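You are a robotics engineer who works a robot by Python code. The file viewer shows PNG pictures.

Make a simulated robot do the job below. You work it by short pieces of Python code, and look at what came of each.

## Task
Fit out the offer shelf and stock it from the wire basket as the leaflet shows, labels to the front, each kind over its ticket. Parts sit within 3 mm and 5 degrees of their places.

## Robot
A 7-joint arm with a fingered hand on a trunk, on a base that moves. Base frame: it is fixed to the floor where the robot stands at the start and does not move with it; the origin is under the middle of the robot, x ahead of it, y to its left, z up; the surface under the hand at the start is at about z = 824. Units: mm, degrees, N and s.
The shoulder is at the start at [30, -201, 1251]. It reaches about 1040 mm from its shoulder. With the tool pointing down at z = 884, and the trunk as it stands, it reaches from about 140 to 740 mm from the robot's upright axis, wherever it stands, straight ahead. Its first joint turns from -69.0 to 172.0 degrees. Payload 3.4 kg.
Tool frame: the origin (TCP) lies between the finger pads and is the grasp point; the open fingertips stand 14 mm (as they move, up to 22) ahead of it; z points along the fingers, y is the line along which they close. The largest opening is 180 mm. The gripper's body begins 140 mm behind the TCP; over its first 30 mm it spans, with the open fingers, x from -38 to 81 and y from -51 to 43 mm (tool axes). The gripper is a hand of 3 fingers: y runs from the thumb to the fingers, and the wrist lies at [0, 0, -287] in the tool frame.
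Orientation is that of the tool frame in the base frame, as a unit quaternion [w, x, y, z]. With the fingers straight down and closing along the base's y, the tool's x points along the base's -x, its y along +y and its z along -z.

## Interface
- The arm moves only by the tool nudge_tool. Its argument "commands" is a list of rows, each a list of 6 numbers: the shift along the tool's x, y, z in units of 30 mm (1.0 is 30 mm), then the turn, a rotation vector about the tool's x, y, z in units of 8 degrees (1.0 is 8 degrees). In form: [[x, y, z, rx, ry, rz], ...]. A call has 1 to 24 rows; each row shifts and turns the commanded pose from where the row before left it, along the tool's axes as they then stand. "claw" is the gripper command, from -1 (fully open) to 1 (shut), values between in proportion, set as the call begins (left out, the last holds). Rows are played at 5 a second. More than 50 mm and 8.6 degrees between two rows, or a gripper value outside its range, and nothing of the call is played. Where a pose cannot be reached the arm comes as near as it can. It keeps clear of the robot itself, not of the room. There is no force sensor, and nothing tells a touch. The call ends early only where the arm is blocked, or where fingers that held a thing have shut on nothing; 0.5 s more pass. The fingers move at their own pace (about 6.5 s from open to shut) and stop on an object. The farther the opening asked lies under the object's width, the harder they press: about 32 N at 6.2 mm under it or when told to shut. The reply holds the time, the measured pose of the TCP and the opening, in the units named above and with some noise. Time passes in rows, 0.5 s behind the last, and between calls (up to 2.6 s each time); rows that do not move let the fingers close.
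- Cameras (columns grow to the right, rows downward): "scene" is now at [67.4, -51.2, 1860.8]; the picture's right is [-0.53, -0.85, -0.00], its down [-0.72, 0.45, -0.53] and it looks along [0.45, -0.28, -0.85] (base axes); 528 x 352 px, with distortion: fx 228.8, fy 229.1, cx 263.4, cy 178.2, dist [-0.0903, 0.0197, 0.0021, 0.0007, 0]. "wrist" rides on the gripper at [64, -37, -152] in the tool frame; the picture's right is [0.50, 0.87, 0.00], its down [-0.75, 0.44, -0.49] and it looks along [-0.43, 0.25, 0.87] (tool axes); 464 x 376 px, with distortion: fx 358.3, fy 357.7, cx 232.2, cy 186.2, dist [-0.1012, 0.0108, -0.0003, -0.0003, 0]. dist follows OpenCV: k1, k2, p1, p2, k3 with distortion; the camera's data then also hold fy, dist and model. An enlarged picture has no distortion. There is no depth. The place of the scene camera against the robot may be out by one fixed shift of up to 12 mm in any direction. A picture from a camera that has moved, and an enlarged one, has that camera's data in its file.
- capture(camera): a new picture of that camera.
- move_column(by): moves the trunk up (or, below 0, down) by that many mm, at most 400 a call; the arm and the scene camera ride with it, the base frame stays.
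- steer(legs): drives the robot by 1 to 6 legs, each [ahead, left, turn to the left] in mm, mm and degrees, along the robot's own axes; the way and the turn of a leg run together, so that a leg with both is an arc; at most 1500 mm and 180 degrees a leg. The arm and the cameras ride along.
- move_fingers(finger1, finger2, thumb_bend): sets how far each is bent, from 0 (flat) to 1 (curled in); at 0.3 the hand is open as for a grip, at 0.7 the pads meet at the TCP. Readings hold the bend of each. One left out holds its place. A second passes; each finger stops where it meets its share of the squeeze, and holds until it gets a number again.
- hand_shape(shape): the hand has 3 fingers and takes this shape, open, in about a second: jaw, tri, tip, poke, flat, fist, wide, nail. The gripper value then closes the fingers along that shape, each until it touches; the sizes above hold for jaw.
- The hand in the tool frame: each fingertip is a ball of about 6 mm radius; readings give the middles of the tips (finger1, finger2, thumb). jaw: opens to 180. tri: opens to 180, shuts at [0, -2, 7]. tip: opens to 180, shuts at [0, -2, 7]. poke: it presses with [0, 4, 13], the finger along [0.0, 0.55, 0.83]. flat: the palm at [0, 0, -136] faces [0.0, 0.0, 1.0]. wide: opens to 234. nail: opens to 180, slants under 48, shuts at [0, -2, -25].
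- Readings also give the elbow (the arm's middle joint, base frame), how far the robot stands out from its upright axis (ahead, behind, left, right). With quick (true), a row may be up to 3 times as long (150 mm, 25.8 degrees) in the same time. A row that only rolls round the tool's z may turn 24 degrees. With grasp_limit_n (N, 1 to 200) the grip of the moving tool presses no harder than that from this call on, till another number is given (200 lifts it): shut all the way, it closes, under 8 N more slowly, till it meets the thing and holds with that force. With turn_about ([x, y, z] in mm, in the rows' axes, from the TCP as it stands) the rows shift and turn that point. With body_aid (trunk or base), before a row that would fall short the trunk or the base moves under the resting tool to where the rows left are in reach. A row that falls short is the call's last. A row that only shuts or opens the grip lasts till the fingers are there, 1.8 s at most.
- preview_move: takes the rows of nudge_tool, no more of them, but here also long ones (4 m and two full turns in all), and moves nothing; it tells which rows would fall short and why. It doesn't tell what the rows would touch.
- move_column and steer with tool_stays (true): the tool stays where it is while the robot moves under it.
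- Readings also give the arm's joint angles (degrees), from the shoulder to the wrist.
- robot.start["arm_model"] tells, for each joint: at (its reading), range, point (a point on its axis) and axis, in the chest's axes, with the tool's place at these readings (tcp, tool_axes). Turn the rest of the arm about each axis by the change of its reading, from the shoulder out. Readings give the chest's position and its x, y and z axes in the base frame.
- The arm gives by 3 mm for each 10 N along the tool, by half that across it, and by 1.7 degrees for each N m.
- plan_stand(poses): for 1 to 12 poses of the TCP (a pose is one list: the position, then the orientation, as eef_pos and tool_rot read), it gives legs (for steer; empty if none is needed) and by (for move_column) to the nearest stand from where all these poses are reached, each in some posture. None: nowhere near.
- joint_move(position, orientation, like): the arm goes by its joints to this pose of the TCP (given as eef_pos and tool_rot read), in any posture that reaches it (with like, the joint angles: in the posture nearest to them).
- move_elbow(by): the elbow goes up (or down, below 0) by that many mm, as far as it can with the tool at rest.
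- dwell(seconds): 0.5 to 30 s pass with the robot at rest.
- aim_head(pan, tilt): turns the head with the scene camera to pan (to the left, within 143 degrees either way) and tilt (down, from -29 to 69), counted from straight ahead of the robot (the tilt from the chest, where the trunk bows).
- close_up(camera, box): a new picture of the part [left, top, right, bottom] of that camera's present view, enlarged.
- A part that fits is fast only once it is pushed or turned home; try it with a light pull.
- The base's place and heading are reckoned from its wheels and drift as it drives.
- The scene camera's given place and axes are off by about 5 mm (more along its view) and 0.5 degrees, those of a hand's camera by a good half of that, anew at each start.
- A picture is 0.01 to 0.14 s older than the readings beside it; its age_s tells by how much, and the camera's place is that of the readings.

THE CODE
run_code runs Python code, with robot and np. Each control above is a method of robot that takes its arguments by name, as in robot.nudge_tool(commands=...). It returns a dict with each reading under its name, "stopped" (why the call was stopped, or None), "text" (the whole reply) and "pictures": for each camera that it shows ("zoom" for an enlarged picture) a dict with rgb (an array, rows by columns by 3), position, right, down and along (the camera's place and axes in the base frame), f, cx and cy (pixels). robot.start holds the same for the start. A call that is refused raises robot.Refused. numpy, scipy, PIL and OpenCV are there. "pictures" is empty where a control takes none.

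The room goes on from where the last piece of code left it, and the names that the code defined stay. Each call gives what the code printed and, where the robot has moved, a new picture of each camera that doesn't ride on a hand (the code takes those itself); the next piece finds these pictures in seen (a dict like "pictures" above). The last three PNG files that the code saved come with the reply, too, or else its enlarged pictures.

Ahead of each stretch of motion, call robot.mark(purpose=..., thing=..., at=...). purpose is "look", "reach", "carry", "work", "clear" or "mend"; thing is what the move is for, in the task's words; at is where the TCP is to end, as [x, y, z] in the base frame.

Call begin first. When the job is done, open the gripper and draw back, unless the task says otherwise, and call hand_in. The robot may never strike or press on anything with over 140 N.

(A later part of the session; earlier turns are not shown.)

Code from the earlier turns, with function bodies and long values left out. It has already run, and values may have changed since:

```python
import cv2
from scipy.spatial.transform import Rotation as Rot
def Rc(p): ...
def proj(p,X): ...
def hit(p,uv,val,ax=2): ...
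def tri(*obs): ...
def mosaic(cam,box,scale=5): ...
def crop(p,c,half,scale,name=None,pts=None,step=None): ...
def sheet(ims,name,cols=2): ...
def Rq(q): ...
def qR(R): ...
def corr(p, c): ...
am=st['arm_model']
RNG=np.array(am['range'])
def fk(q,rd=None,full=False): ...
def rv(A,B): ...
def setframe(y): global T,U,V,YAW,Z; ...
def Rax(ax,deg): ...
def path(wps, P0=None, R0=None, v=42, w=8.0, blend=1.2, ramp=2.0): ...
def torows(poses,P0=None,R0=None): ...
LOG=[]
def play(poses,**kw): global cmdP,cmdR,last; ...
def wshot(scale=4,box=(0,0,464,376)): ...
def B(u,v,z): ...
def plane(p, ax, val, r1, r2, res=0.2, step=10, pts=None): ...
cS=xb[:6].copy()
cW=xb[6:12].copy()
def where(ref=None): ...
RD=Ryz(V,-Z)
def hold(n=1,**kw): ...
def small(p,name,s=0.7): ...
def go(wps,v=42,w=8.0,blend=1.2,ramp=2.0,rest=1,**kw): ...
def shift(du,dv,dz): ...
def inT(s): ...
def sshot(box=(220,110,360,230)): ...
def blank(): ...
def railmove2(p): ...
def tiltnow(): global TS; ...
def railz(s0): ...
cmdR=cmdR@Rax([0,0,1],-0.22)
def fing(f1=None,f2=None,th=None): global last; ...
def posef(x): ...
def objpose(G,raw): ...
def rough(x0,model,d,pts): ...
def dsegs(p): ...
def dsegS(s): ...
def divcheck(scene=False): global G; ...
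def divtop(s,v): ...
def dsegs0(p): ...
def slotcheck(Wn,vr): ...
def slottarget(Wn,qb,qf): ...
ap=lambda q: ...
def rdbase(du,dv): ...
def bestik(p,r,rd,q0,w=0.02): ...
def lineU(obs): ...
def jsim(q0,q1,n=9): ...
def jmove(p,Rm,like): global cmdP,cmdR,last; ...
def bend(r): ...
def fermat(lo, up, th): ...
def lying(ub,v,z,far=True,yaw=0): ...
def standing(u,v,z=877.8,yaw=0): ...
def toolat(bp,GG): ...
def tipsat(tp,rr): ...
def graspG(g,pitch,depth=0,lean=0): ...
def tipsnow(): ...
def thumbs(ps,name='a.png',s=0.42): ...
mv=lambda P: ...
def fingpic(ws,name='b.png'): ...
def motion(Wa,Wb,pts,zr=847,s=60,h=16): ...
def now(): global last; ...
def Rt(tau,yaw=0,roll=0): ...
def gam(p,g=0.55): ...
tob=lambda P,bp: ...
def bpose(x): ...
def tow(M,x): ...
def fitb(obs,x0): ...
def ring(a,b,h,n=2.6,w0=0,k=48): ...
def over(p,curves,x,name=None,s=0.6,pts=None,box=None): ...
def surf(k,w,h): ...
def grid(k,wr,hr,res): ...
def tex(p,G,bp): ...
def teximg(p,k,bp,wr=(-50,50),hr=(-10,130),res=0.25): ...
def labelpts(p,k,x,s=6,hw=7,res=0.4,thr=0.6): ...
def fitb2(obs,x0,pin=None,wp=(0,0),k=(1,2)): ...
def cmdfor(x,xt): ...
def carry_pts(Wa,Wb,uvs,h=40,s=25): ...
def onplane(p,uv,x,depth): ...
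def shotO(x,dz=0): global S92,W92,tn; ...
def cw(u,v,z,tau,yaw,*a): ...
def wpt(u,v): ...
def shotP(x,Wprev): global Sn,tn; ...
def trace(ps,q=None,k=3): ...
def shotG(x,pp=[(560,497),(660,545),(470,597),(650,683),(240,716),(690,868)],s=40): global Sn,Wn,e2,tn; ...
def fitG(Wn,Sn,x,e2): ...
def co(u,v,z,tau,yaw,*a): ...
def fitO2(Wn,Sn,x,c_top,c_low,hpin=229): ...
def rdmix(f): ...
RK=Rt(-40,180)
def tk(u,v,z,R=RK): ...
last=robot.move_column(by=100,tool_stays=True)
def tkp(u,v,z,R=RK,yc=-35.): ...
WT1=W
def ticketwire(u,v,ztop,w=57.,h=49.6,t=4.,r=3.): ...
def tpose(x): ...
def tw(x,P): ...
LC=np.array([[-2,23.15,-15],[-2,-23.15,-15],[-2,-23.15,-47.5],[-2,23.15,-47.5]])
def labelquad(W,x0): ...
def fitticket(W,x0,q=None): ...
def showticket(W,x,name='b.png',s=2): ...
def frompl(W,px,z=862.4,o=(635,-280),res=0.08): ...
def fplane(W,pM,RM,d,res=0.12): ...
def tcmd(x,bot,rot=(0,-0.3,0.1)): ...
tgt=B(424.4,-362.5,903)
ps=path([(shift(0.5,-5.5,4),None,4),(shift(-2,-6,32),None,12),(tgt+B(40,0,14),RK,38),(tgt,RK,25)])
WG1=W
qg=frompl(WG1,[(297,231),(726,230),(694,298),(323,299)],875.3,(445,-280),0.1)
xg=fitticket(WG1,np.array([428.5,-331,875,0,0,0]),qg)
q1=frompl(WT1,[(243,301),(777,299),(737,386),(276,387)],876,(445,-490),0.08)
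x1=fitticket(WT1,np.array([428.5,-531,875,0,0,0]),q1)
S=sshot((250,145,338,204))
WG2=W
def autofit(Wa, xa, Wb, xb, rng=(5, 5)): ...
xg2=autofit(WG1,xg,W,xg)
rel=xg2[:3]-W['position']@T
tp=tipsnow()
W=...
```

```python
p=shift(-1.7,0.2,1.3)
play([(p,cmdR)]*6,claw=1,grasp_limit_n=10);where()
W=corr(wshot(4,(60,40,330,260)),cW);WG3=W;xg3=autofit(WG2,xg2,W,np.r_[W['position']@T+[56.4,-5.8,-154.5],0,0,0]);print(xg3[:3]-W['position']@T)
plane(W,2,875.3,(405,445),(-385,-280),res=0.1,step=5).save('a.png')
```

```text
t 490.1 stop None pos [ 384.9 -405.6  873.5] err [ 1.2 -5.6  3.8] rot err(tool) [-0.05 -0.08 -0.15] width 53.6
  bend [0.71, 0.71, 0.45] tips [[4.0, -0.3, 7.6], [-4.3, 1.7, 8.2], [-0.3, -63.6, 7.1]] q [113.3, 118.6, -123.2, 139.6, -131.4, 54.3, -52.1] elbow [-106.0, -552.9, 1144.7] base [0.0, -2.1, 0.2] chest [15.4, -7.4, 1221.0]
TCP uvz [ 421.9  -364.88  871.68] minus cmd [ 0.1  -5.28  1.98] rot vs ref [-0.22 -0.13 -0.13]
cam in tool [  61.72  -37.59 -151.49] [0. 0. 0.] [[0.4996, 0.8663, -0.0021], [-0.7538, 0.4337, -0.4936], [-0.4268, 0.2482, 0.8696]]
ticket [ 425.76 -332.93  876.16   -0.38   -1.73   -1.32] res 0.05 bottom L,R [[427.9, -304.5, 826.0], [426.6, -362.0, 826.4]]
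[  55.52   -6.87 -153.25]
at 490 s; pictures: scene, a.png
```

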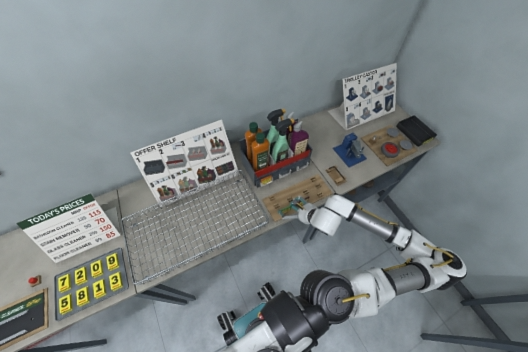

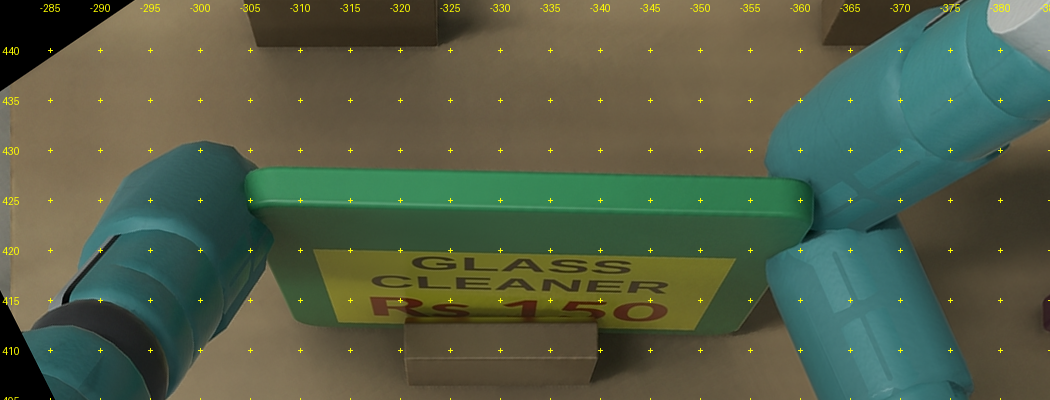

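```python
RI=Rax(Z,1.3)@Rt(-35,180);print(rv(RI,LOG[149][1]))
tgt=B(600.3,-457.5,911.5)
robot.mark(purpose='carry',thing='glass cleaner ticket',at=[float(x) for x in tgt-B(0,0,35)])
ps=path([(shift(0,0,26),None,8),(shift(28,-8,58),None,22),(tgt+B(-35,12,16),RI,36),(tgt,RI,14)])
print(len(ps),robot.preview_move(commands=torows(ps))['text'][:200])
play(ps+[ps[-1]]);where()
W=corr(wshot(4,(40,30,340,280)),cW);WG4=W
def guess(Wa,xa,Wb):
    Ra=Rc(inT(Wa));Rb=Rc(inT(Wb));D=Rb.T@Ra
    return np.r_[Wb['position']@T+D@(xa[:3]-Wa['position']@T),np.degrees(Rot.from_matrix(D@tpose(xa)).as_rotvec())]
x0=guess(WG3,xg3,W);x0[4]-=3.3
xg4=autofit(WG3,xg3,W,x0);showticket(W,xg4)
plane(W,2,862.4,(585,635),(-476,-386),res=0.08,step=5).save('a.png')
```

```text
[-0.11  0.53  0.35]
14 every row is in reach
fingertips at the last pose, as now bent (base frame): [[560.0, -520.0, 912.0], [553.0, -522.0, 907.0], [561.0, -456.0, 910.0]]
time_s: 491.2
eef_pos: [386.4, -405.5, 893.1]
tool_rot: [0.018, 0.939, -0.046, 0.341]
width: 28.9
shape: jaw
bend: [0.75, 0.72, 0.55]
fingertips: [[-6.5, -7.1, 2.0], [2.5, 2.9, 5.7], [0.0, -39.3, 6.7]]
joint angles: [112.8, 118.4, -119.2, 140.5, -128.1, 56.6, -52.8]
elbow: [-108.6, -554.3, 1150.7]
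joints allow a turn about the tool's z of: [250.0, -170.0]
trunk travel left (down, up): [-327.0, 216.0]
robot x, y, heading: [0.0, -2.1, 0.2]
stands out: [405.0, 257.0, 239.0, 637.0]
chest position: [15.4, -7.3, 1221.0]
chest axes: [[0.9987, 0.0002, -0.0515], [0.0001, 1.0, 0.0056], [0.0515, -0.0056, 0.9987]]
head pan, tilt: [-32.1, 57.8]
stopped in row 4: the held thing left the tool; the commanded pose is now the measured one
t 491.2 stop stopped in row 4: the held thing left the tool; the commanded pose is now the measured one pos [ 386.4 -405.5  893.1] err [-165.11  109.77  -18.4 ] rot err(tool) [-0.85  4.92  0.88] width 28.9
  bend [0.75, 0.72, 0.55] tips [[-6.5, -7.1, 2.0], [2.5, 2.9, 5.7], [0.0, -39.3, 6.7]] q [112.8, 118.4, -119.2, 140.5, -128.1, 56.6, -52.8] elbow [-108.6, -554.3, 1150.7] base [0.0, -2.1, 0.2] chest [15.4, -7.3, 1221.0]
TCP uvz [ 422.97 -363.99  890.38] minus cmd [-177.33   93.51  -21.12] rot vs ref [-1.05  4.75  0.95]
cam in tool [  61.11  -38.47 -150.89] [0.03 0.04 0.05] [[0.499, 0.8666, -0.0015], [-0.7534, 0.433, -0.4949], [-0.4282, 0.2481, 0.8689]]
ticket [ 427.73 -326.27  890.87    1.43   -4.49    0.04] res 1.23 bottom L,R [[431.6, -296.3, 841.8], [431.7, -353.8, 840.3]]
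at 493 s; pictures: scene, b.png, a.png
```

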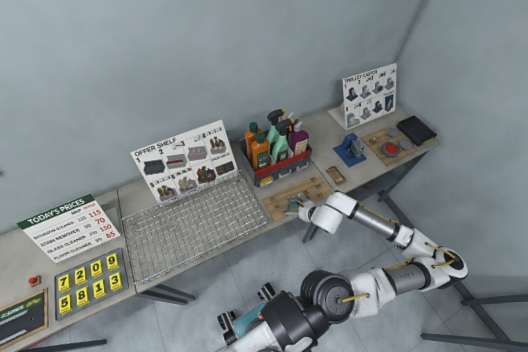

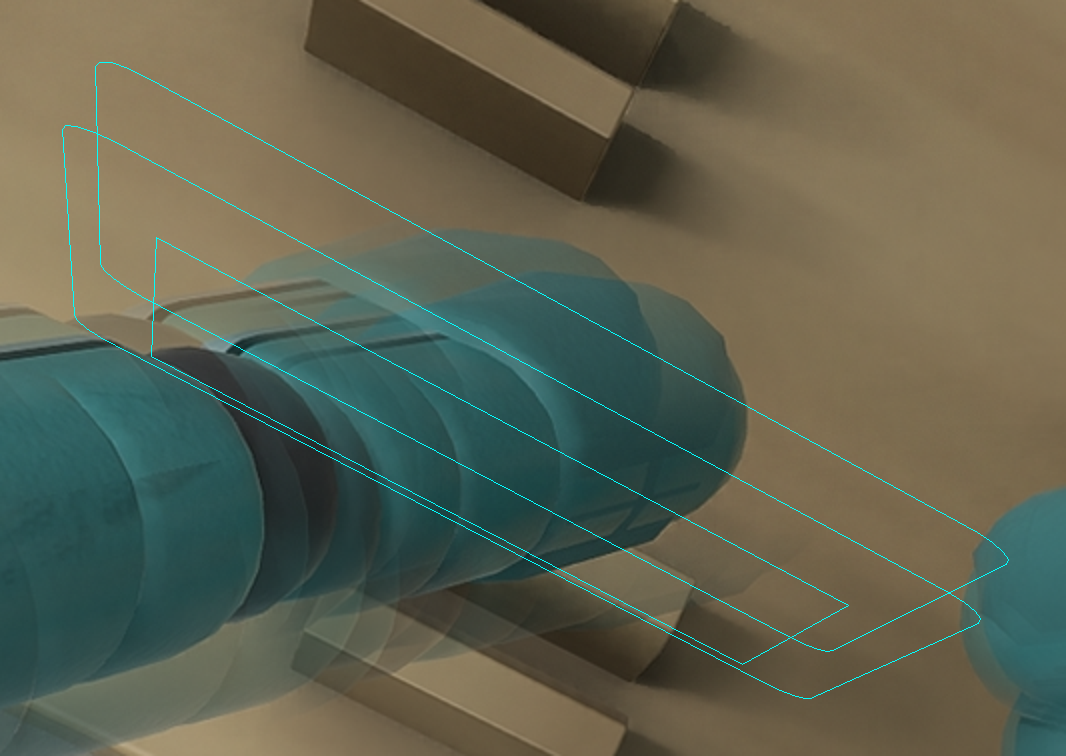

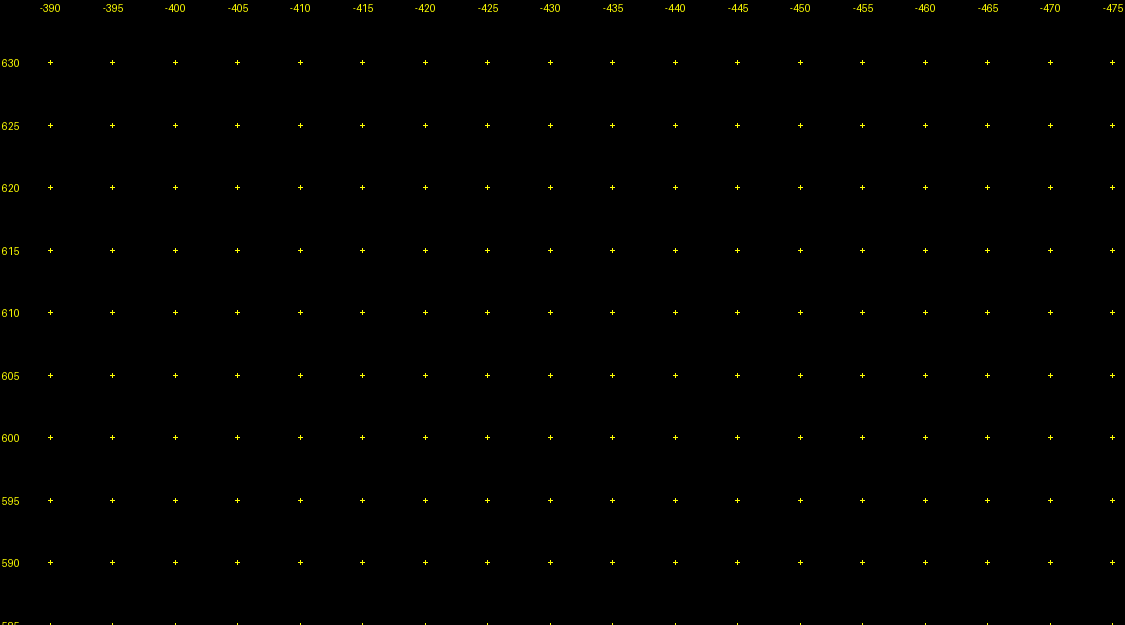

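```python
cmdP=np.array(last['eef_pos'],float);cmdR=Rq(last['tool_rot'])
W=corr(wshot(3),cW);small(W,'a.png',0.7)
S=corr(mosaic('scene',[100,100,420,352],3),cS);small(S,'b.png',1.1)
```

```text
cam in tool [  61.09  -38.38 -150.85] [0. 0. 0.] [[0.499, 0.8667, -0.0015], [-0.7534, 0.433, -0.4948], [-0.4282, 0.248, 0.869]]
at 493 s; pictures: a.png, b.png
```

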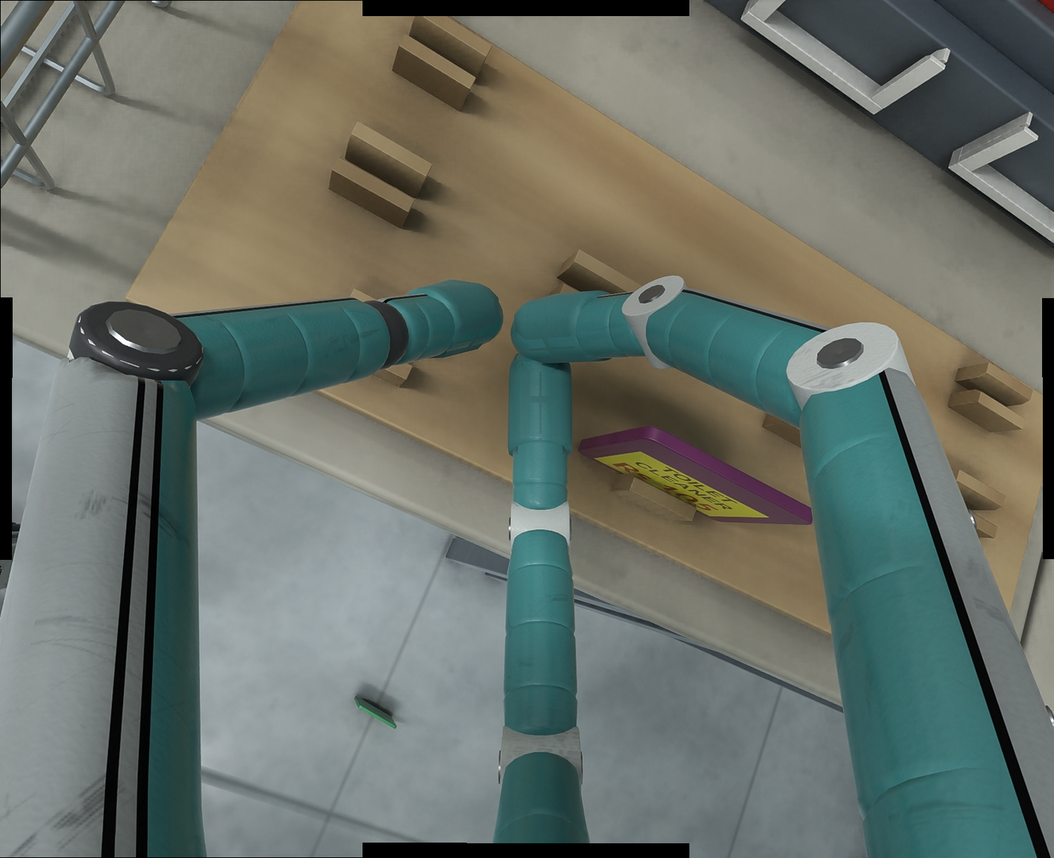

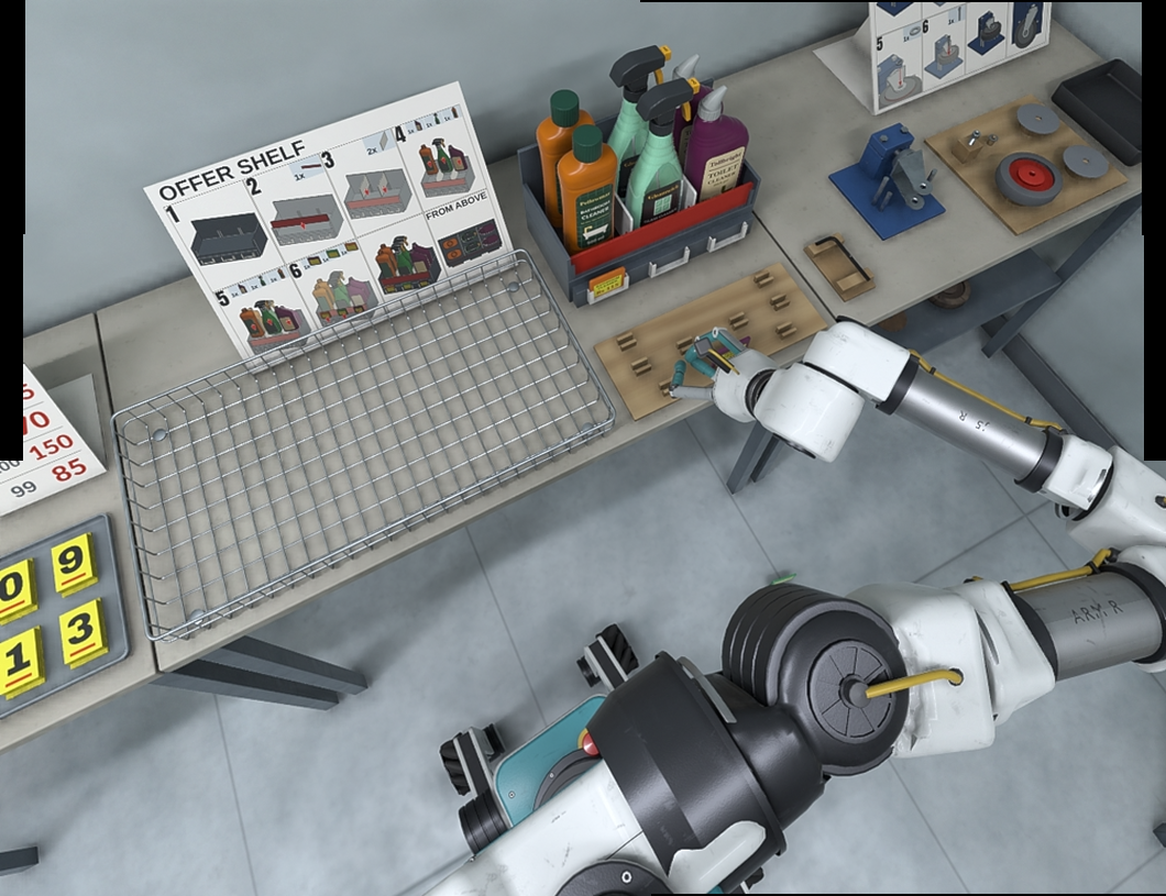

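```python
X=hit(W,(375/0.7,710/0.7),10);print(X,X@T)
c=robot.capture(camera='wrist');print(c['text']);pw=c['pictures']['wrist'];uv=proj(pw,X)[0];print(uv)
Wz=corr(robot.close_up(camera='wrist',box=[int(uv[0]-38),int(uv[1]-31),int(uv[0]+39),int(uv[1]+31)])['pictures']['zoom'],cW)
ps_=robot.capture(camera='scene')['pictures']['scene'];uv=proj(ps_,X)[0];print(uv)
Sz=corr(robot.close_up(camera='scene',box=[int(uv[0]-44),int(uv[1]-29),int(uv[0]+44),int(uv[1]+30)])['pictures']['zoom'],cS)
sheet([crop(Wz,proj(Wz,X)[0],(100,100),3),crop(Sz,proj(Sz,X)[0],(60,60),5)],'a.png',2)
```

```text
[ 124.38 -578.85   10.  ] [ 181.67 -563.5    10.  ]
taken
[159.72 321.77]
[320.33 270.07]
at 493 s; pictures: a.png
```

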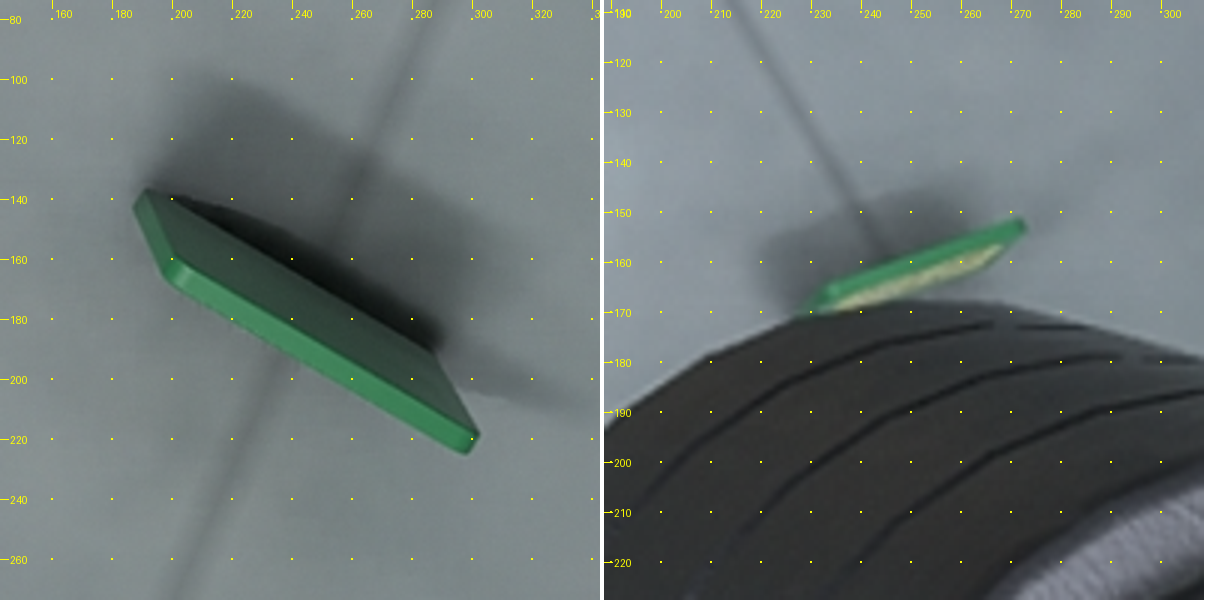

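```python
a,e=tri((Wz,(202,165)),(Sz,(234,165.7)));b,e2=tri((Wz,(299,221)),(Sz,(271.5,152.5)));print(a@T,e,b@T,e2,np.linalg.norm(a-b))
for uv,z in(((202,165),49),((299,221),49),((189.5,140),1),((287,190),1),((191.5,137),1)): print(hit(Wz,uv,z)@T)
# average several pictures for less grain
def avgz(cam,box,c,n=6):
    ts=[robot.close_up(camera=cam,box=box)['pictures']['zoom'] for _ in range(n)];o=dict(ts[0]);o['rgb']=np.mean([t['rgb'] for t in ts],0).astype(np.uint8);return corr(o,c)
Sz2=avgz('scene',[305,258,335,278],cS);small(Sz2,'a.png',1.5)
plane(Wz,2,0,(130,230),(-630,-510),res=0.15,step=10).save('b.png')
```

```text
[ 189.81 -530.61   68.8 ] [0.3, 0.3] [ 181.44 -583.44   67.68] [0.3, 0.3] 53.49396569093077
[ 186.23 -534.48   49.  ]
[ 177.89 -588.05   49.  ]
[ 186.04 -533.81    1.  ]
[ 180.09 -588.81    1.  ]
[ 187.65 -534.11    1.  ]
at 493 s; pictures: a.png, b.png
```

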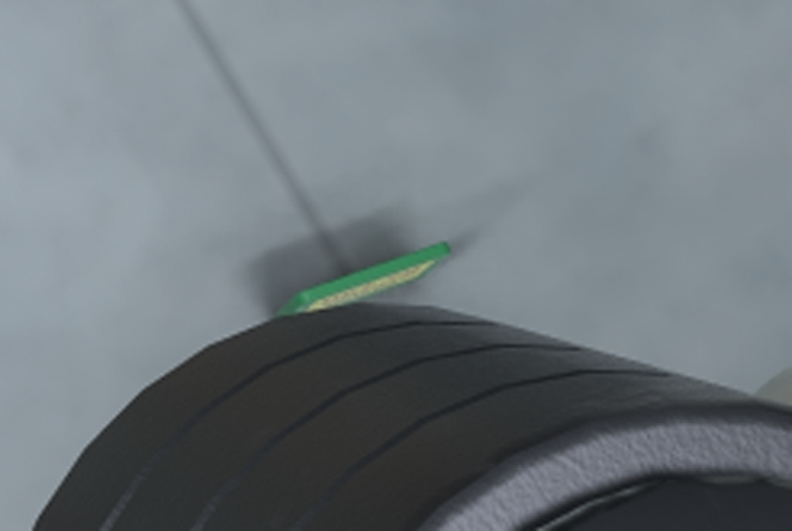

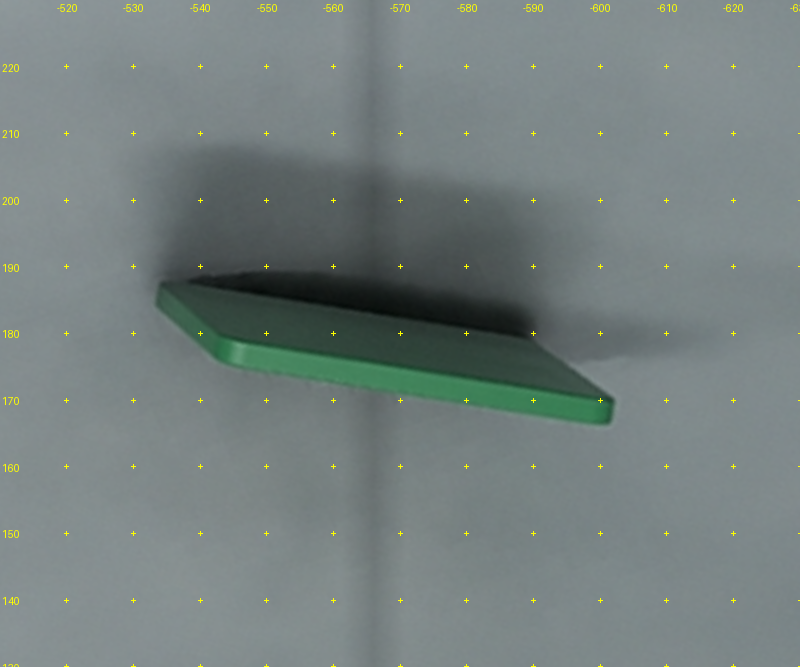

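```python
def Rf(tilt,yaw=0,side=0): return Rax(Z,yaw)@Rax(V,-tilt)@Rax(U,side)@Rax(Z,-90)@RD
print(Rf(12).T@T)
for tilt,side in((0,0),(12,0),(12,-15),(12,-30)):
    R_=Rf(tilt,-8.9,side);p_=B(182,-561.3,40)-R_@[0,0,7.]
    r=robot.plan_stand(poses=[[float(x) for x in p_]+qR(R_),[float(x) for x in p_+[0,0,60]]+qR(R_)]);print(tilt,side,(R_.T@T)[2],r['text'])
print([ (i,(LOG[i][1].T@T).round(2).tolist(),LOG[i][2]['joint angles']) for i in (3,5,49,55)])
xf=np.array([182,-561.3,50,0,0,-8.9]);im=plane(Sz2,2,50,(160,205),(-600,-510),res=0.08,step=5);im.save('a.png')
```

```text
[[-0.    1.   -0.  ]
 [ 0.98  0.    0.21]
 [ 0.21 -0.   -0.98]]
0 0 [ 0.  0. -1.] legs: [[0.0, -225.0, 0.0]]
by: -300.0
12 0 [ 0.21 -0.03 -0.98] legs: [[-75.0, -225.0, 0.0]]
by: -300.0
12 -15 [ 0.16 -0.29 -0.94] legs: [[-75.0, -150.0, 0.0]]
by: -300.0
12 -30 [ 0.1  -0.52 -0.85] legs: [[0.0, -75.0, 0.0]]
by: -300.0
[(3, [[0.0, -1.0, 0.0], [-1.0, -0.0, -0.0], [0.0, -0.0, -1.0]], [-45.3, 113.7, 16.5, 90.3, -72.1, 58.3, 14.2]), (5, [[0.01, -1.0, 0.01], [-1.0, -0.01, 0.08], [-0.08, -0.01, -1.0]], [-55.9, 130.3, 25.1, 62.6, -52.3, 73.0, -1.1]), (49, [[0.0, -1.0, 0.0], [-1.0, -0.0, 0.0], [0.0, 0.0, -1.0]], [-37.6, 124.7, 4.7, 105.0, -68.6, 47.6, 26.3]), (55, [[-1.0, -0.02, -0.0], [-0.02, 1.0, 0.02], [0.0, 0.02, -1.0]], [-63.3, 143.4, 14.9, 53.6, -31.4, 62.9, 82.1])]
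at 493 s; pictures: scene, a.png
```

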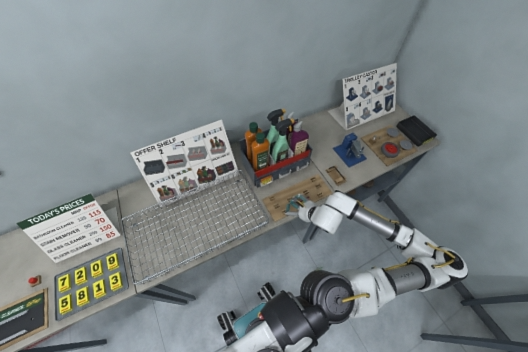

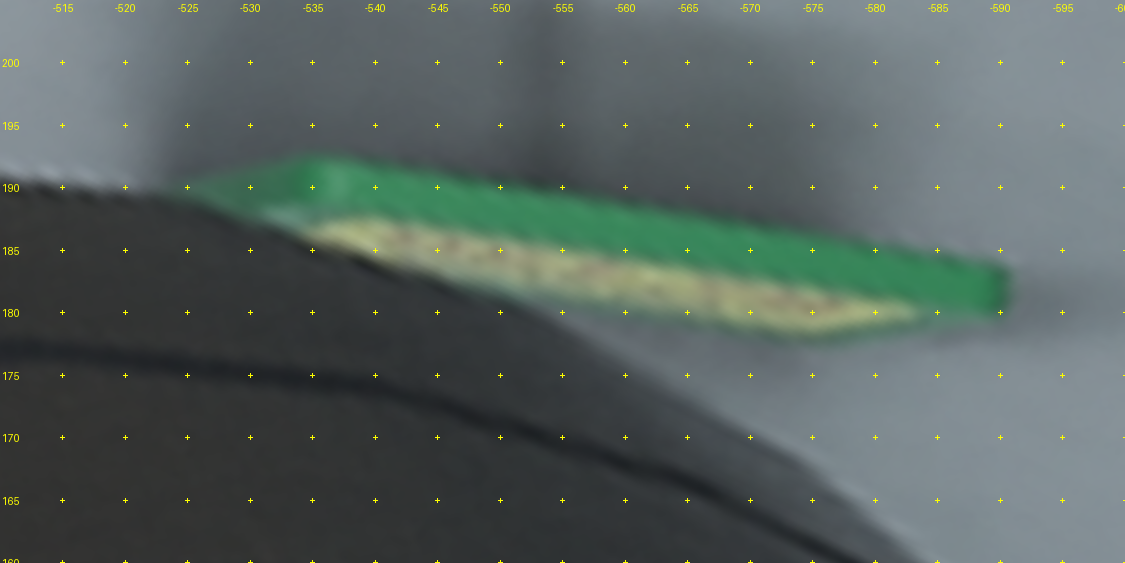

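```python
PIN=np.array([0,-2.4,7.])
def fp(u,v,z,R): return B(u,v,z)-R@PIN
RP=Rf(14)
tgt=fp(428.5,-431+3,895,RP)
ps=path([(shift(0,-5,25),None,18),(tgt+B(0,0,10),RP),(tgt,RP,10)],w=8.4)
print(len(ps),robot.preview_move(commands=torows(ps))['text'][:300]);q=trace(ps)
ps2=path([(fp(428.5,-431,866,RP),RP),(fp(428.5,-431,920,RP),RP),(fp(605,-536,920,RP),RP),(fp(605,-536,873,RP),RP)],tgt,RP);trace(ps2,q,2)
blank()
```

```text
16 every row is in reach
fingertips at the last pose, as now bent (base frame): [[385.0, -464.0, 896.0], [389.0, -472.0, 896.0], [372.0, -466.0, 893.0]]
[ 425. -366.  897.] [ 112.  119. -119.  139. -126.   55.  -55.] 0.0 [ -57. -561. 1153.] [ 241. -365. 1118.]
[ 426. -378.  917.] [ 109.  119. -111.  135. -115.   56.  -75.] 0.0 [ -59. -563. 1165.] [ 253. -389. 1147.]
[ 427. -393.  916.] [ 106.  115. -107.  128. -103.   59. -105.] 0.0 [ -39. -570. 1181.] [ 283. -418. 1164.]
[ 428. -408.  914.] [ 104.  110. -105.  122.  -98.   66. -131.] 0.0 [  -8. -577. 1193.] [ 318. -432. 1179.]
[ 429. -423.  913.] [ 103.  105. -102.  118.  -97.   73. -152.] 0.0 [  27. -582. 1202.] [ 350. -431. 1189.]
[ 429. -428.  902.] [ 102.  103. -103.  117.  -99.   74. -159.] 0.0 [  39. -583. 1205.] [ 360. -428. 1181.]
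[ 429. -429.  892.] [ 101.  103. -104.  117.  -99.   73. -159.] 0.0 [  39. -583. 1205.] [ 360. -429. 1171.]
[ 442. -438.  914.] [ 103.  102. -102.  114.  -97.   76. -161.] 0.0 [  46. -583. 1206.] [ 372. -438. 1192.]
[ 502. -474.  927.] [ 103.   95. -101.  101.  -94.   76. -168.] 0.0 [  92. -581. 1214.] [ 432. -474. 1206.]
[ 573. -516.  926.] [ 127.   85. -129.   86.  -90.   71. -172.] 13.0 [ 151. -570. 1237.] [ 500. -502. 1204.]
[ 606. -536.  891.] [ 110.   81. -118.   79.  -90.   65. -172.] 25.9 [ 181. -561. 1233.] [ 527. -507. 1167.]
[ 606. -536.  880.] [ 108.   80. -118.   79.  -90.   64. -172.] 25.7 [ 183. -561. 1231.] [ 527. -507. 1157.]
at 493 s; pictures: scene, n.png
```

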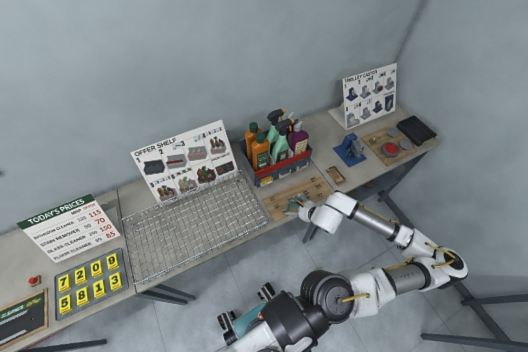

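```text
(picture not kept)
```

```python
def Rs(side,yaw=0,t=0,flip=False): return Rax(Z,yaw)@Rax(U,side)@Rax(V,-t)@Rax(Z,90 if flip else -90)@RD
print('leg',hit(W,(455/0.7,548/0.7),0)@T, 'table edge',hit(W,(400/0.7,520/0.7),818)@T)
for side in(-35,-45,-50,-55):
  for flip in(False,):
    R_=Rs(side,-8.9,0,flip);p_=B(184,-548.5,35)-R_@PIN
    r=robot.plan_stand(poses=[[float(x) for x in p_]+qR(R_)]);print(side,flip,(R_.T@T)[2],r['text'])
print(am if len(str(am))<1500 else str(am)[:1500])
print(fk(np.array(last['joint angles']),None,True)[2])
blank()
```

```text
leg [ 416.74 -577.79    0.  ] table edge [ 382.55 -361.3   818.  ]
-35 False [-0.09 -0.57 -0.82] legs: [[0.0, -75.0, 0.0]]
by: -300.0
-45 False [-0.11 -0.7  -0.71] legs: [[0.0, -75.0, 0.0]]
by: -300.0
-50 False [-0.12 -0.76 -0.64] legs: [[0.0, -75.0, 0.0]]
by: -300.0
-55 False [-0.13 -0.81 -0.57] legs: [[0.0, -75.0, 0.0]]
by: -300.0
{'at': [-4.16, 124.45, 11.86, 108.71, -56.35, 83.28, 112.29], 'range': [[-66.0, 170.0], [-23.0, 147.0], [-147.0, 147.0], [2.0, 144.0], [-164.0, 164.0], [-115.0, 115.0], [-172.0, 172.0]], 'point': [[17.7, -119.3, 1.2], [17.7, -194.2, 1.6], [22.3, -289.1, 67.2], [64.8, -506.6, 223.6], [181.1, -487.9, 231.9], [379.0, -336.1, 209.0], [381.0, -336.7, 154.1]], 'axis': [[-0.0002, -1.0, 0.0054], [-0.9975, 0.0006, 0.0707], [0.0399, -0.8216, 0.5687], [-0.1478, 0.558, 0.8166], [0.9232, 0.374, -0.0885], [-0.3772, 0.9259, -0.0223], [0.035, -0.0098, -0.9993]], 'slides': [False, False, False, False, False, False, False], 'tcp': [389.1, -339.0, -78.0], 'tool_axes': [[-0.9994, 0.0016, -0.035], [0.0019, 1.0, -0.0098], [0.035, -0.0098, -0.9993]]}
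[[  33.13 -126.6  1220.62]
 [  33.12 -201.51 1220.62]
 [ -18.44 -303.1  1201.89]
 [-110.3  -553.37 1151.88]
 [   5.99 -534.54 1143.73]
 [ 200.49 -378.93 1117.46]
 [ 235.61 -382.95 1075.4 ]]
at 493 s; pictures: scene, n.png
```

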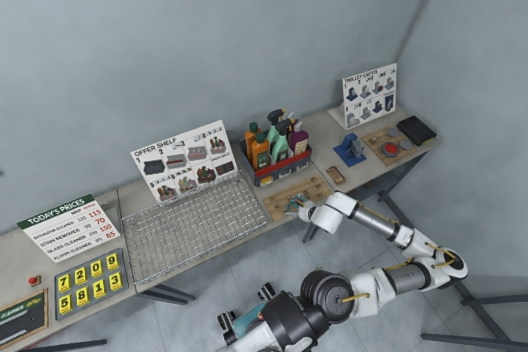

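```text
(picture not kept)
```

```python
for z in (47,100):
  for x in range(-250,650,50):
    r=robot.plan_stand(poses=[[float(x),-400.,float(z)]+qR(RD)]);print(z,x,r['text'].replace('\n',' '))
S=mosaic('scene',[0,150,528,352],2);small(S,'a.png',1.0)
```

```text
47 -250 legs: [[-300.0, -75.0, 0.0]] by: -300.0
47 -200 legs: [[-225.0, -75.0, 0.0]] by: -300.0
47 -150 legs: [[-150.0, -150.0, 0.0]] by: -300.0
47 -100 legs: [[-150.0, -75.0, 0.0]] by: -300.0
47 -50 legs: [[-75.0, -75.0, 0.0]] by: -300.0
47 0 legs: [[-75.0, -75.0, 0.0]] by: -300.0
47 50 legs: [[0.0, -75.0, 0.0]] by: -300.0
47 100 legs: [[0.0, -75.0, 0.0]] by: -300.0
47 150 legs: [] by: -300.0
47 200 legs: [] by: -300.0
47 250 legs: [[0.0, -75.0, 0.0]] by: -300.0
47 300 legs: [[0.0, -75.0, 0.0]] by: -300.0
47 350 legs: [[75.0, -75.0, 0.0]] by: -300.0
47 400 legs: [[75.0, -75.0, 0.0]] by: -300.0
47 450 legs: [[150.0, -75.0, 0.0]] by: -300.0
47 500 legs: [[150.0, -75.0, 0.0]] by: -300.0
47 550 legs: [[150.0, -75.0, 0.0]] by: -300.0
47 600 legs: [[150.0, -75.0, 0.0]] by: -300.0
100 -250 legs: [[-150.0, -75.0, 0.0]] by: -300.0
100 -200 legs: [[-150.0, 0.0, 0.0]] by: -300.0
100 -150 legs: [[-75.0, -75.0, 0.0]] by: -300.0
100 -100 legs: [[0.0, -75.0, 0.0]] by: -300.0
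100 -50 legs: [] by: -300.0
100 0 legs: [] by: -300.0
100 50 legs: [] by: -300.0
100 100 legs: [] by: -300.0
100 150 legs: [] by: -300.0
100 200 legs: [] by: -300.0
100 250 legs: [] by: -300.0
100 300 legs: [] by: -300.0
100 350 legs: [] by: -300.0
100 400 legs: [] by: -300.0
100 450 legs: [[75.0, 0.0, 0.0]] by: -300.0
100 500 legs: [[75.0, -75.0, 0.0]] by: -300.0
100 550 legs: [[150.0, 0.0, 0.0]] by: -300.0
100 600 legs: [[150.0, -75.0, 0.0]] by: -300.0
at 493 s; pictures: scene, a.png
```

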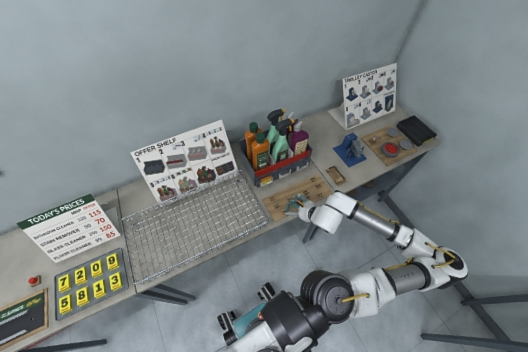

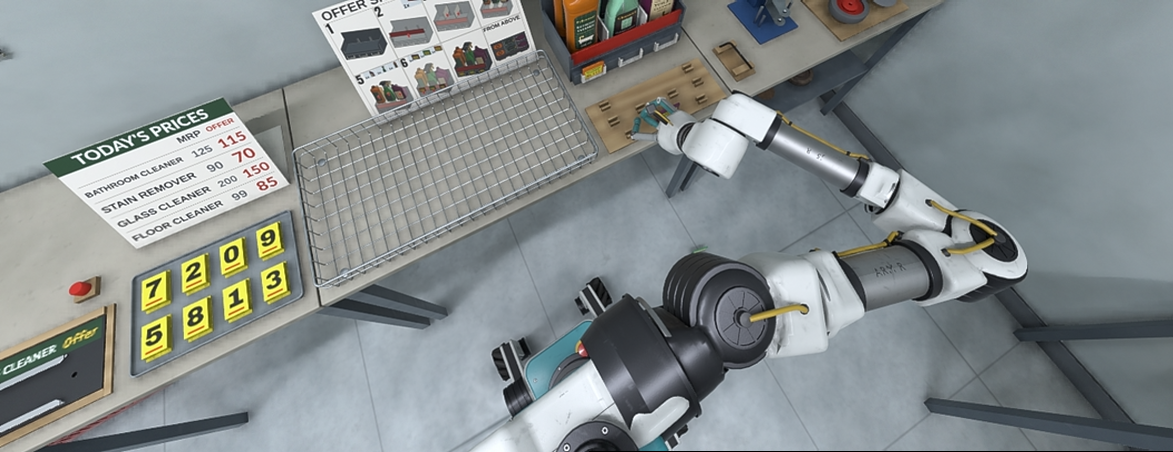

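```python
Sc=corr(S,cS)
for uv in((930,405),(1018,335),(245,418),(670,192),(825,112),(440,318),(1110,450)): X=hit(Sc,uv,0);print(uv,X.round(),(X@T).round())
blank()
```

```text
(930, 405) [-631. -909.    0.] [-537. -968.    0.]
(1018, 335) [ -673. -1335.     0.] [ -536. -1396.     0.]
(245, 418) [516. 952.   0.] [418. 998.   0.]
(670, 192) [ 364. -631.    0.] [ 425. -591.    0.]
(825, 112) [  277. -1433.     0.] [  419. -1398.     0.]
(440, 318) [444. 322.   0.] [410. 365.   0.]
(1110, 450) [-1001. -1280.     0.] [ -868. -1374.     0.]
at 493 s; pictures: n.png
```

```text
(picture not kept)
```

```python
def rdc(x,z,t): t=np.radians(t);return {'chest position':[x,-7,z],'chest axes':[[np.cos(t),0,-np.sin(t)],[0,1,0],[np.sin(t),0,np.cos(t)]]}
rdlow=rdc(185,905,35)
rng=np.random.default_rng(0)
def sols(p,R_,rd,n=30):
    out=[]
    for k in range(n):
        q0=rng.uniform(RNG[:,0]+10,RNG[:,1]-10);q,e=bestik(p,R_,rd,q0,0.003)
        if e<0.5 and all(np.abs(q-o).max()>25 for o in out): out.append(q)
    for q in out:
        kk=fk(q,rd,True)[2];print('  ',q.round(),'margin',np.minimum(q-RNG[:,0],RNG[:,1]-q).min().round(),'elbow',(kk[3]@T).round(),'wrist',(kk[5]@T).round())
    return out
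for flip in(False,True):
    R_=Rs(-45,-8.9,0,flip);print('floor',flip);sols(fp(184,-548.5,35,R_),R_,rdlow)
    for side in(45,-45,0):
        R_=Rs(side,0,0,flip);print('cradle',side,flip);sols(fp(428.5,-531,868,R_),R_,last,16)
blank()
```

```text
floor False
   [   2.   11.   17.   69.  145.   50. -149.] margin 19.0 elbow [  52. -283.  564.] wrist [ 218. -343.  243.]
   [  54.   -8.  124.   68.   32.  -10. -143.] margin 15.0 elbow [ 327. -140.  527.] wrist [ 218. -343.  243.]
   [  4.  10.   1.  52. -47. -48.  58.] margin 33.0 elbow [  60. -269.  556.] wrist [ 219. -343.  243.]
   [ 53.  -7. 125.  52. -48.   9. -65.] margin 16.0 elbow [ 321. -147.  525.] wrist [ 219. -343.  243.]
   [  54.   36. -126.   55. -147.   54.  -75.] margin 17.0 elbow [ 332. -376.  583.] wrist [ 218. -343.  243.]
   [ 12.  36. -55.  59. -11. -61.  86.] margin 54.0 elbow [ 130. -397.  590.] wrist [ 219. -343.  243.]
   [ 26. -16.  84.  69. 140.  14. 149.] margin 7.0 elbow [ 157. -113.  521.] wrist [ 219. -343.  243.]
   [  44.   42. -122.   65.   19.  -60.  118.] margin 25.0 elbow [ 276. -416.  596.] wrist [ 219. -343.  243.]
cradle 45 False
   [ 47.  87. -76.  53. -35.  92. 139.] margin 23.0 elbow [ 133. -574. 1189.] wrist [ 431. -739. 1076.]
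   [ 101.   39.  131.   49. -114. -105.  -72.] margin 10.0 elbow [ 361. -429. 1240.] wrist [ 431. -739. 1076.]
   [ 57.  89. -69.  69. 138. -90. -21.] margin 25.0 elbow [ 130. -575. 1207.] wrist [ 431. -739. 1076.]
   [ -0.  86.  -7.  70. 133. -92. -18.] margin 23.0 elbow [ 121. -576. 1187.] wrist [ 431. -739. 1076.]
   [-44. 108. -21.  60.   2.  83. 121.] margin 22.0 elbow [ 190. -554. 1275.] wrist [ 431. -739. 1076.]
   [ -61.  128.  -23.   54. -151.  -90.  -61.] margin 5.0 elbow [ 301. -484. 1294.] wrist [ 431. -739. 1076.]
   [112.  44. 128.  70.  53.  95.  91.] margin 19.0 elbow [ 334. -454. 1286.] wrist [ 431. -739. 1076.]
   [ 106.   88. -121.   68.  140.  -89.  -22.] margin 24.0 elbow [ 134. -575. 1214.] wrist [ 431. -739. 1076.]
cradle -45 False
   [-42. 122.   2. 131.  59. -83.  76.] margin 13.0 elbow [ 254. -504. 1343.] wrist [ 431. -323. 1076.]
   [  96.   80. -124.  129.   47. -106.   61.] margin 9.0 elbow [ 184. -560. 1208.] wrist [ 431. -323. 1076.]
   [121.  -9. 136. 126.  22.  -6. 150.] margin 11.0 elbow [ 397. -121. 1378.] wrist [ 431. -323. 1076.]
   [ 108.   77. -125.  112. -127.  101. -136.] margin 14.0 elbow [ 205. -552. 1233.] wrist [ 431. -323. 1076.]
   [ 21.  -6.  26. 112. -56. -98. -42.] margin 17.0 elbow [ 196. -156.  864.] wrist [ 431. -323. 1076.]
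   [ 20.  -7.  38. 130. 128.  99. 118.] margin 14.0 elbow [ 184. -158.  860.] wrist [ 431. -323. 1076.]
cradle 0 False
   [-21. 133. -38.  99. -28.  35. 153.] margin 14.0 elbow [ 207. -476. 1439.] wrist [ 431. -531. 1162.]
   [ -9. 122. -25. 115. 110. -45.  18.] margin 25.0 elbow [ 154. -521. 1405.] wrist [ 431. -531. 1162.]
   [-41.  78.  42. 116.  81. -91.  23.] margin 24.0 elbow [  66. -578. 1160.] wrist [ 431. -531. 1162.]
   [ 85.  -2.  90.  93. -82. -90. -85.] margin 21.0 elbow [ 435. -174. 1165.] wrist [ 431. -531. 1162.]
   [111.   2. 113. 116.  82.  61.  74.] margin 25.0 elbow [ 424. -203. 1329.] wrist [ 431. -531. 1162.]
floor True
   [   6.   29.  -36.   57.  -22.  -58. -103.] margin 52.0 elbow [  91. -363.  581.] wrist [ 214. -343.  243.]
   [  54.   36. -126.   55. -147.   54.  105.] margin 17.0 elbow [ 330. -375.  582.] wrist [ 214. -343.  243.]
   [  34.   44. -104.   64.   11.  -62.  -70.] margin 43.0 elbow [ 234. -424.  597.] wrist [ 214. -343.  243.]
   [ 53.  -8. 124.  53. -46.   8. 115.] margin 15.0 elbow [ 316. -145.  524.] wrist [ 214. -343.  243.]
   [  5.   1.  34.  70. 138.  41.  19.] margin 24.0 elbow [  53. -224.  550.] wrist [ 214. -343.  243.]
   [   7.    1.   21.   51.  -61.  -39. -129.] margin 24.0 elbow [  66. -217.  544.] wrist [ 214. -343.  243.]
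   [ 55.  -8. 126.  69.  36. -12.  31.] margin 15.0 elbow [ 329. -144.  528.] wrist [ 214. -343.  243.]
cradle 45 True
   [ 101.   39.  131.   50. -115. -104.  107.] margin 11.0 elbow [ 361. -429. 1242.] wrist [ 426. -739. 1076.]
   [112.  43. 127.  71.  53.  96. -90.] margin 19.0 elbow [ 335. -452. 1287.] wrist [ 426. -739. 1076.]
   [ 28.  87. -56.  54. -36.  92. -41.] margin 23.0 elbow [ 127. -575. 1188.] wrist [ 426. -739. 1076.]
   [-41. 108. -22.  61.  -0.  83. -59.] margin 25.0 elbow [ 184. -556. 1275.] wrist [ 426. -739. 1076.]
   [  79.   88. -112.   55.  -32.   90.  -42.] margin 25.0 elbow [ 131. -575. 1199.] wrist [ 426. -739. 1076.]
   [  96.   89. -110.   69.  139.  -89.  159.] margin 13.0 elbow [ 127. -576. 1212.] wrist [ 426. -739. 1076.]
cradle -45 True
   [ 19.  -7.  38. 131. 129.  99. -62.] margin 13.0 elbow [ 180. -159.  858.] wrist [ 426. -323. 1076.]
   [ -45.  123.   12.  112. -113.   81.   57.] margin 21.0 elbow [ 264. -496. 1343.] wrist [ 426. -323. 1076.]
   [ 108.   77. -125.  113. -128.  102.   44.] margin 13.0 elbow [ 201. -554. 1232.] wrist [ 426. -323. 1076.]
   [119. -10. 134. 120.  -9.  -1.   1.] margin 13.0 elbow [ 399. -115. 1371.] wrist [ 426. -323. 1076.]
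   [ 21.  -7.  27. 113. -56. -98. 137.] margin 16.0 elbow [ 194. -152.  864.] wrist [ 426. -323. 1076.]
   [ -42.  121.    2.  131.   59.  -84. -104.] margin 13.0 elbow [ 249. -508. 1340.] wrist [ 426. -323. 1076.]
cradle 0 True
   [ 127.   11.  124.  116.   68.   43. -101.] margin 23.0 elbow [ 380. -267. 1415.] wrist [ 426. -531. 1162.]
   [-41.  79.  44.  94. -98.  90.   2.] margin 25.0 elbow [  73. -579. 1168.] wrist [ 426. -531. 1162.]
   [ 79.  97. -86.  94. -89.  80.   3.] margin 35.0 elbow [  79. -582. 1226.] wrist [ 426. -531. 1162.]
   [  61.   99.  -71.  117.   89.  -76. -156.] margin 16.0 elbow [  71. -582. 1246.] wrist [ 426. -531. 1162.]
   [ -42.   77.   43.  116.   80.  -92. -157.] margin 15.0 elbow [  61. -578. 1156.] wrist [ 426. -531. 1162.]
   [ 110.   98. -113.   94.  -93.   84.    3.] margin 31.0 elbow [  75. -582. 1202.] wrist [ 426. -531. 1162.]
   [ 85.  -2.  90.  94. -82. -90.  94.] margin 21.0 elbow [ 435. -174. 1166.] wrist [ 426. -531. 1162.]
   [ 52.  98. -63.  94. -86.  76.   3.] margin 39.0 elbow [  83. -581. 1247.] wrist [ 426. -531. 1162.]
   [ -4. 115. -32.  95. -62.  53.  -4.] margin 32.0 elbow [ 132. -546. 1365.] wrist [ 426. -531. 1162.]
at 493 s; pictures: n.png
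```

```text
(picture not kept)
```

```python
RF=Rs(-45,-8.9)
HP=np.array([[0,0,14],[60,35,-68],[-60,35,-68],[0,-70,-68],[85,-45,-150],[-40,0,-150],[0,45,-150],[0,-55,-150]])
def jpath(q0,q1,rd=None,n=12,pr=True):
    p0=fk(q0,rd)[0];p1=fk(q1,rd)[0];dm=0;cl=999
    for s in np.linspace(0,1,n):
        p,r,kk=fk(q0+(q1-q0)*s,rd,True);d=p1-p0;t=np.clip((p-p0)@d/(d@d),0,1);dev=np.linalg.norm(p-p0-t*d);dm=max(dm,dev)
        P=np.vstack([p+HP@r.T,kk[3:]])@T;rad=np.r_[np.zeros(len(HP)),65,55,75,65]
        c=(np.hypot(np.maximum(0,380-P[:,0]),np.maximum(0,P[:,2]-878))-rad).min();cl=min(cl,c) if s>0 else cl
        if pr: print(round(s,2),(p@T).round(),'dev',dev.round(),'clear',c.round(),'elbow',(kk[3]@T).round(),'wrist',(kk[5]@T).round())
    return dm,cl
qn=np.array(last['joint angles'])
pH=fp(184,-530,450,RF)
for seed in([12,36,-55,80,-11,-61,86],[44,50,-100,80,19,-60,118],[60,60,-125,80,19,-60,118]):
    q1,e=bestik(pH,RF,last,seed);print(q1.round(),e,jpath(qn,q1,pr=False))
q1,e=bestik(pH,RF,last,[30,45,-80,80,0,-60,100]);print(q1.round());jpath(qn,q1)
blank()
```

```text
[ -7.  48. -60.  84.   5. -81.  77.] 0.00323632713044379 (np.float64(267.32703345524976), np.float64(-73.02889344457492))
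[  30.   53. -117.   88.   26.  -74.  102.] 0.0021589857230031465 (np.float64(220.34123535662184), np.float64(-65.0))
[  35.   52. -125.   89.   28.  -72.  105.] 0.0022165449526806652 (np.float64(219.34315877762577), np.float64(-62.57130000909149))
[ 12.  54. -91.  87.  17. -79.  91.]
0.0 [ 422. -359.  897.] dev 0.0 clear 9.0 elbow [ -54. -562. 1152.] wrist [ 237. -357. 1117.]
0.09 [ 423. -306.  886.] dev 55.0 clear 0.0 elbow [ -26. -573. 1184.] wrist [ 256. -365. 1112.]
0.18 [ 434. -260.  885.] dev 100.0 clear 0.0 elbow [   9. -581. 1205.] wrist [ 278. -370. 1100.]
0.27 [ 460. -230.  887.] dev 135.0 clear 0.0 elbow [  48. -583. 1214.] wrist [ 303. -372. 1081.]
0.36 [ 498. -218.  881.] dev 161.0 clear 0.0 elbow [  86. -582. 1211.] wrist [ 327. -372. 1053.]
0.45 [ 542. -229.  856.] dev 182.0 clear 0.0 elbow [ 121. -577. 1197.] wrist [ 347. -369. 1015.]
0.55 [ 576. -262.  806.] dev 204.0 clear -7.0 elbow [ 149. -568. 1171.] wrist [ 361. -364.  967.]
0.64 [ 585. -313.  732.] dev 231.0 clear -65.0 elbow [ 168. -556. 1137.] wrist [ 364. -358.  910.]
0.73 [ 554. -375.  643.] dev 238.0 clear -65.0 elbow [ 176. -542. 1096.] wrist [ 354. -351.  848.]
0.82 [ 475. -438.  555.] dev 208.0 clear -40.0 elbow [ 171. -525. 1053.] wrist [ 327. -343.  782.]
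0.91 [ 348. -492.  486.] dev 128.0 clear 6.0 elbow [ 154. -505. 1011.] wrist [ 282. -334.  717.]
1.0 [ 187. -525.  455.] dev 0.0 clear 86.0 elbow [ 124. -484.  972.] wrist [ 219. -325.  658.]
at 493 s; pictures: n.png
```

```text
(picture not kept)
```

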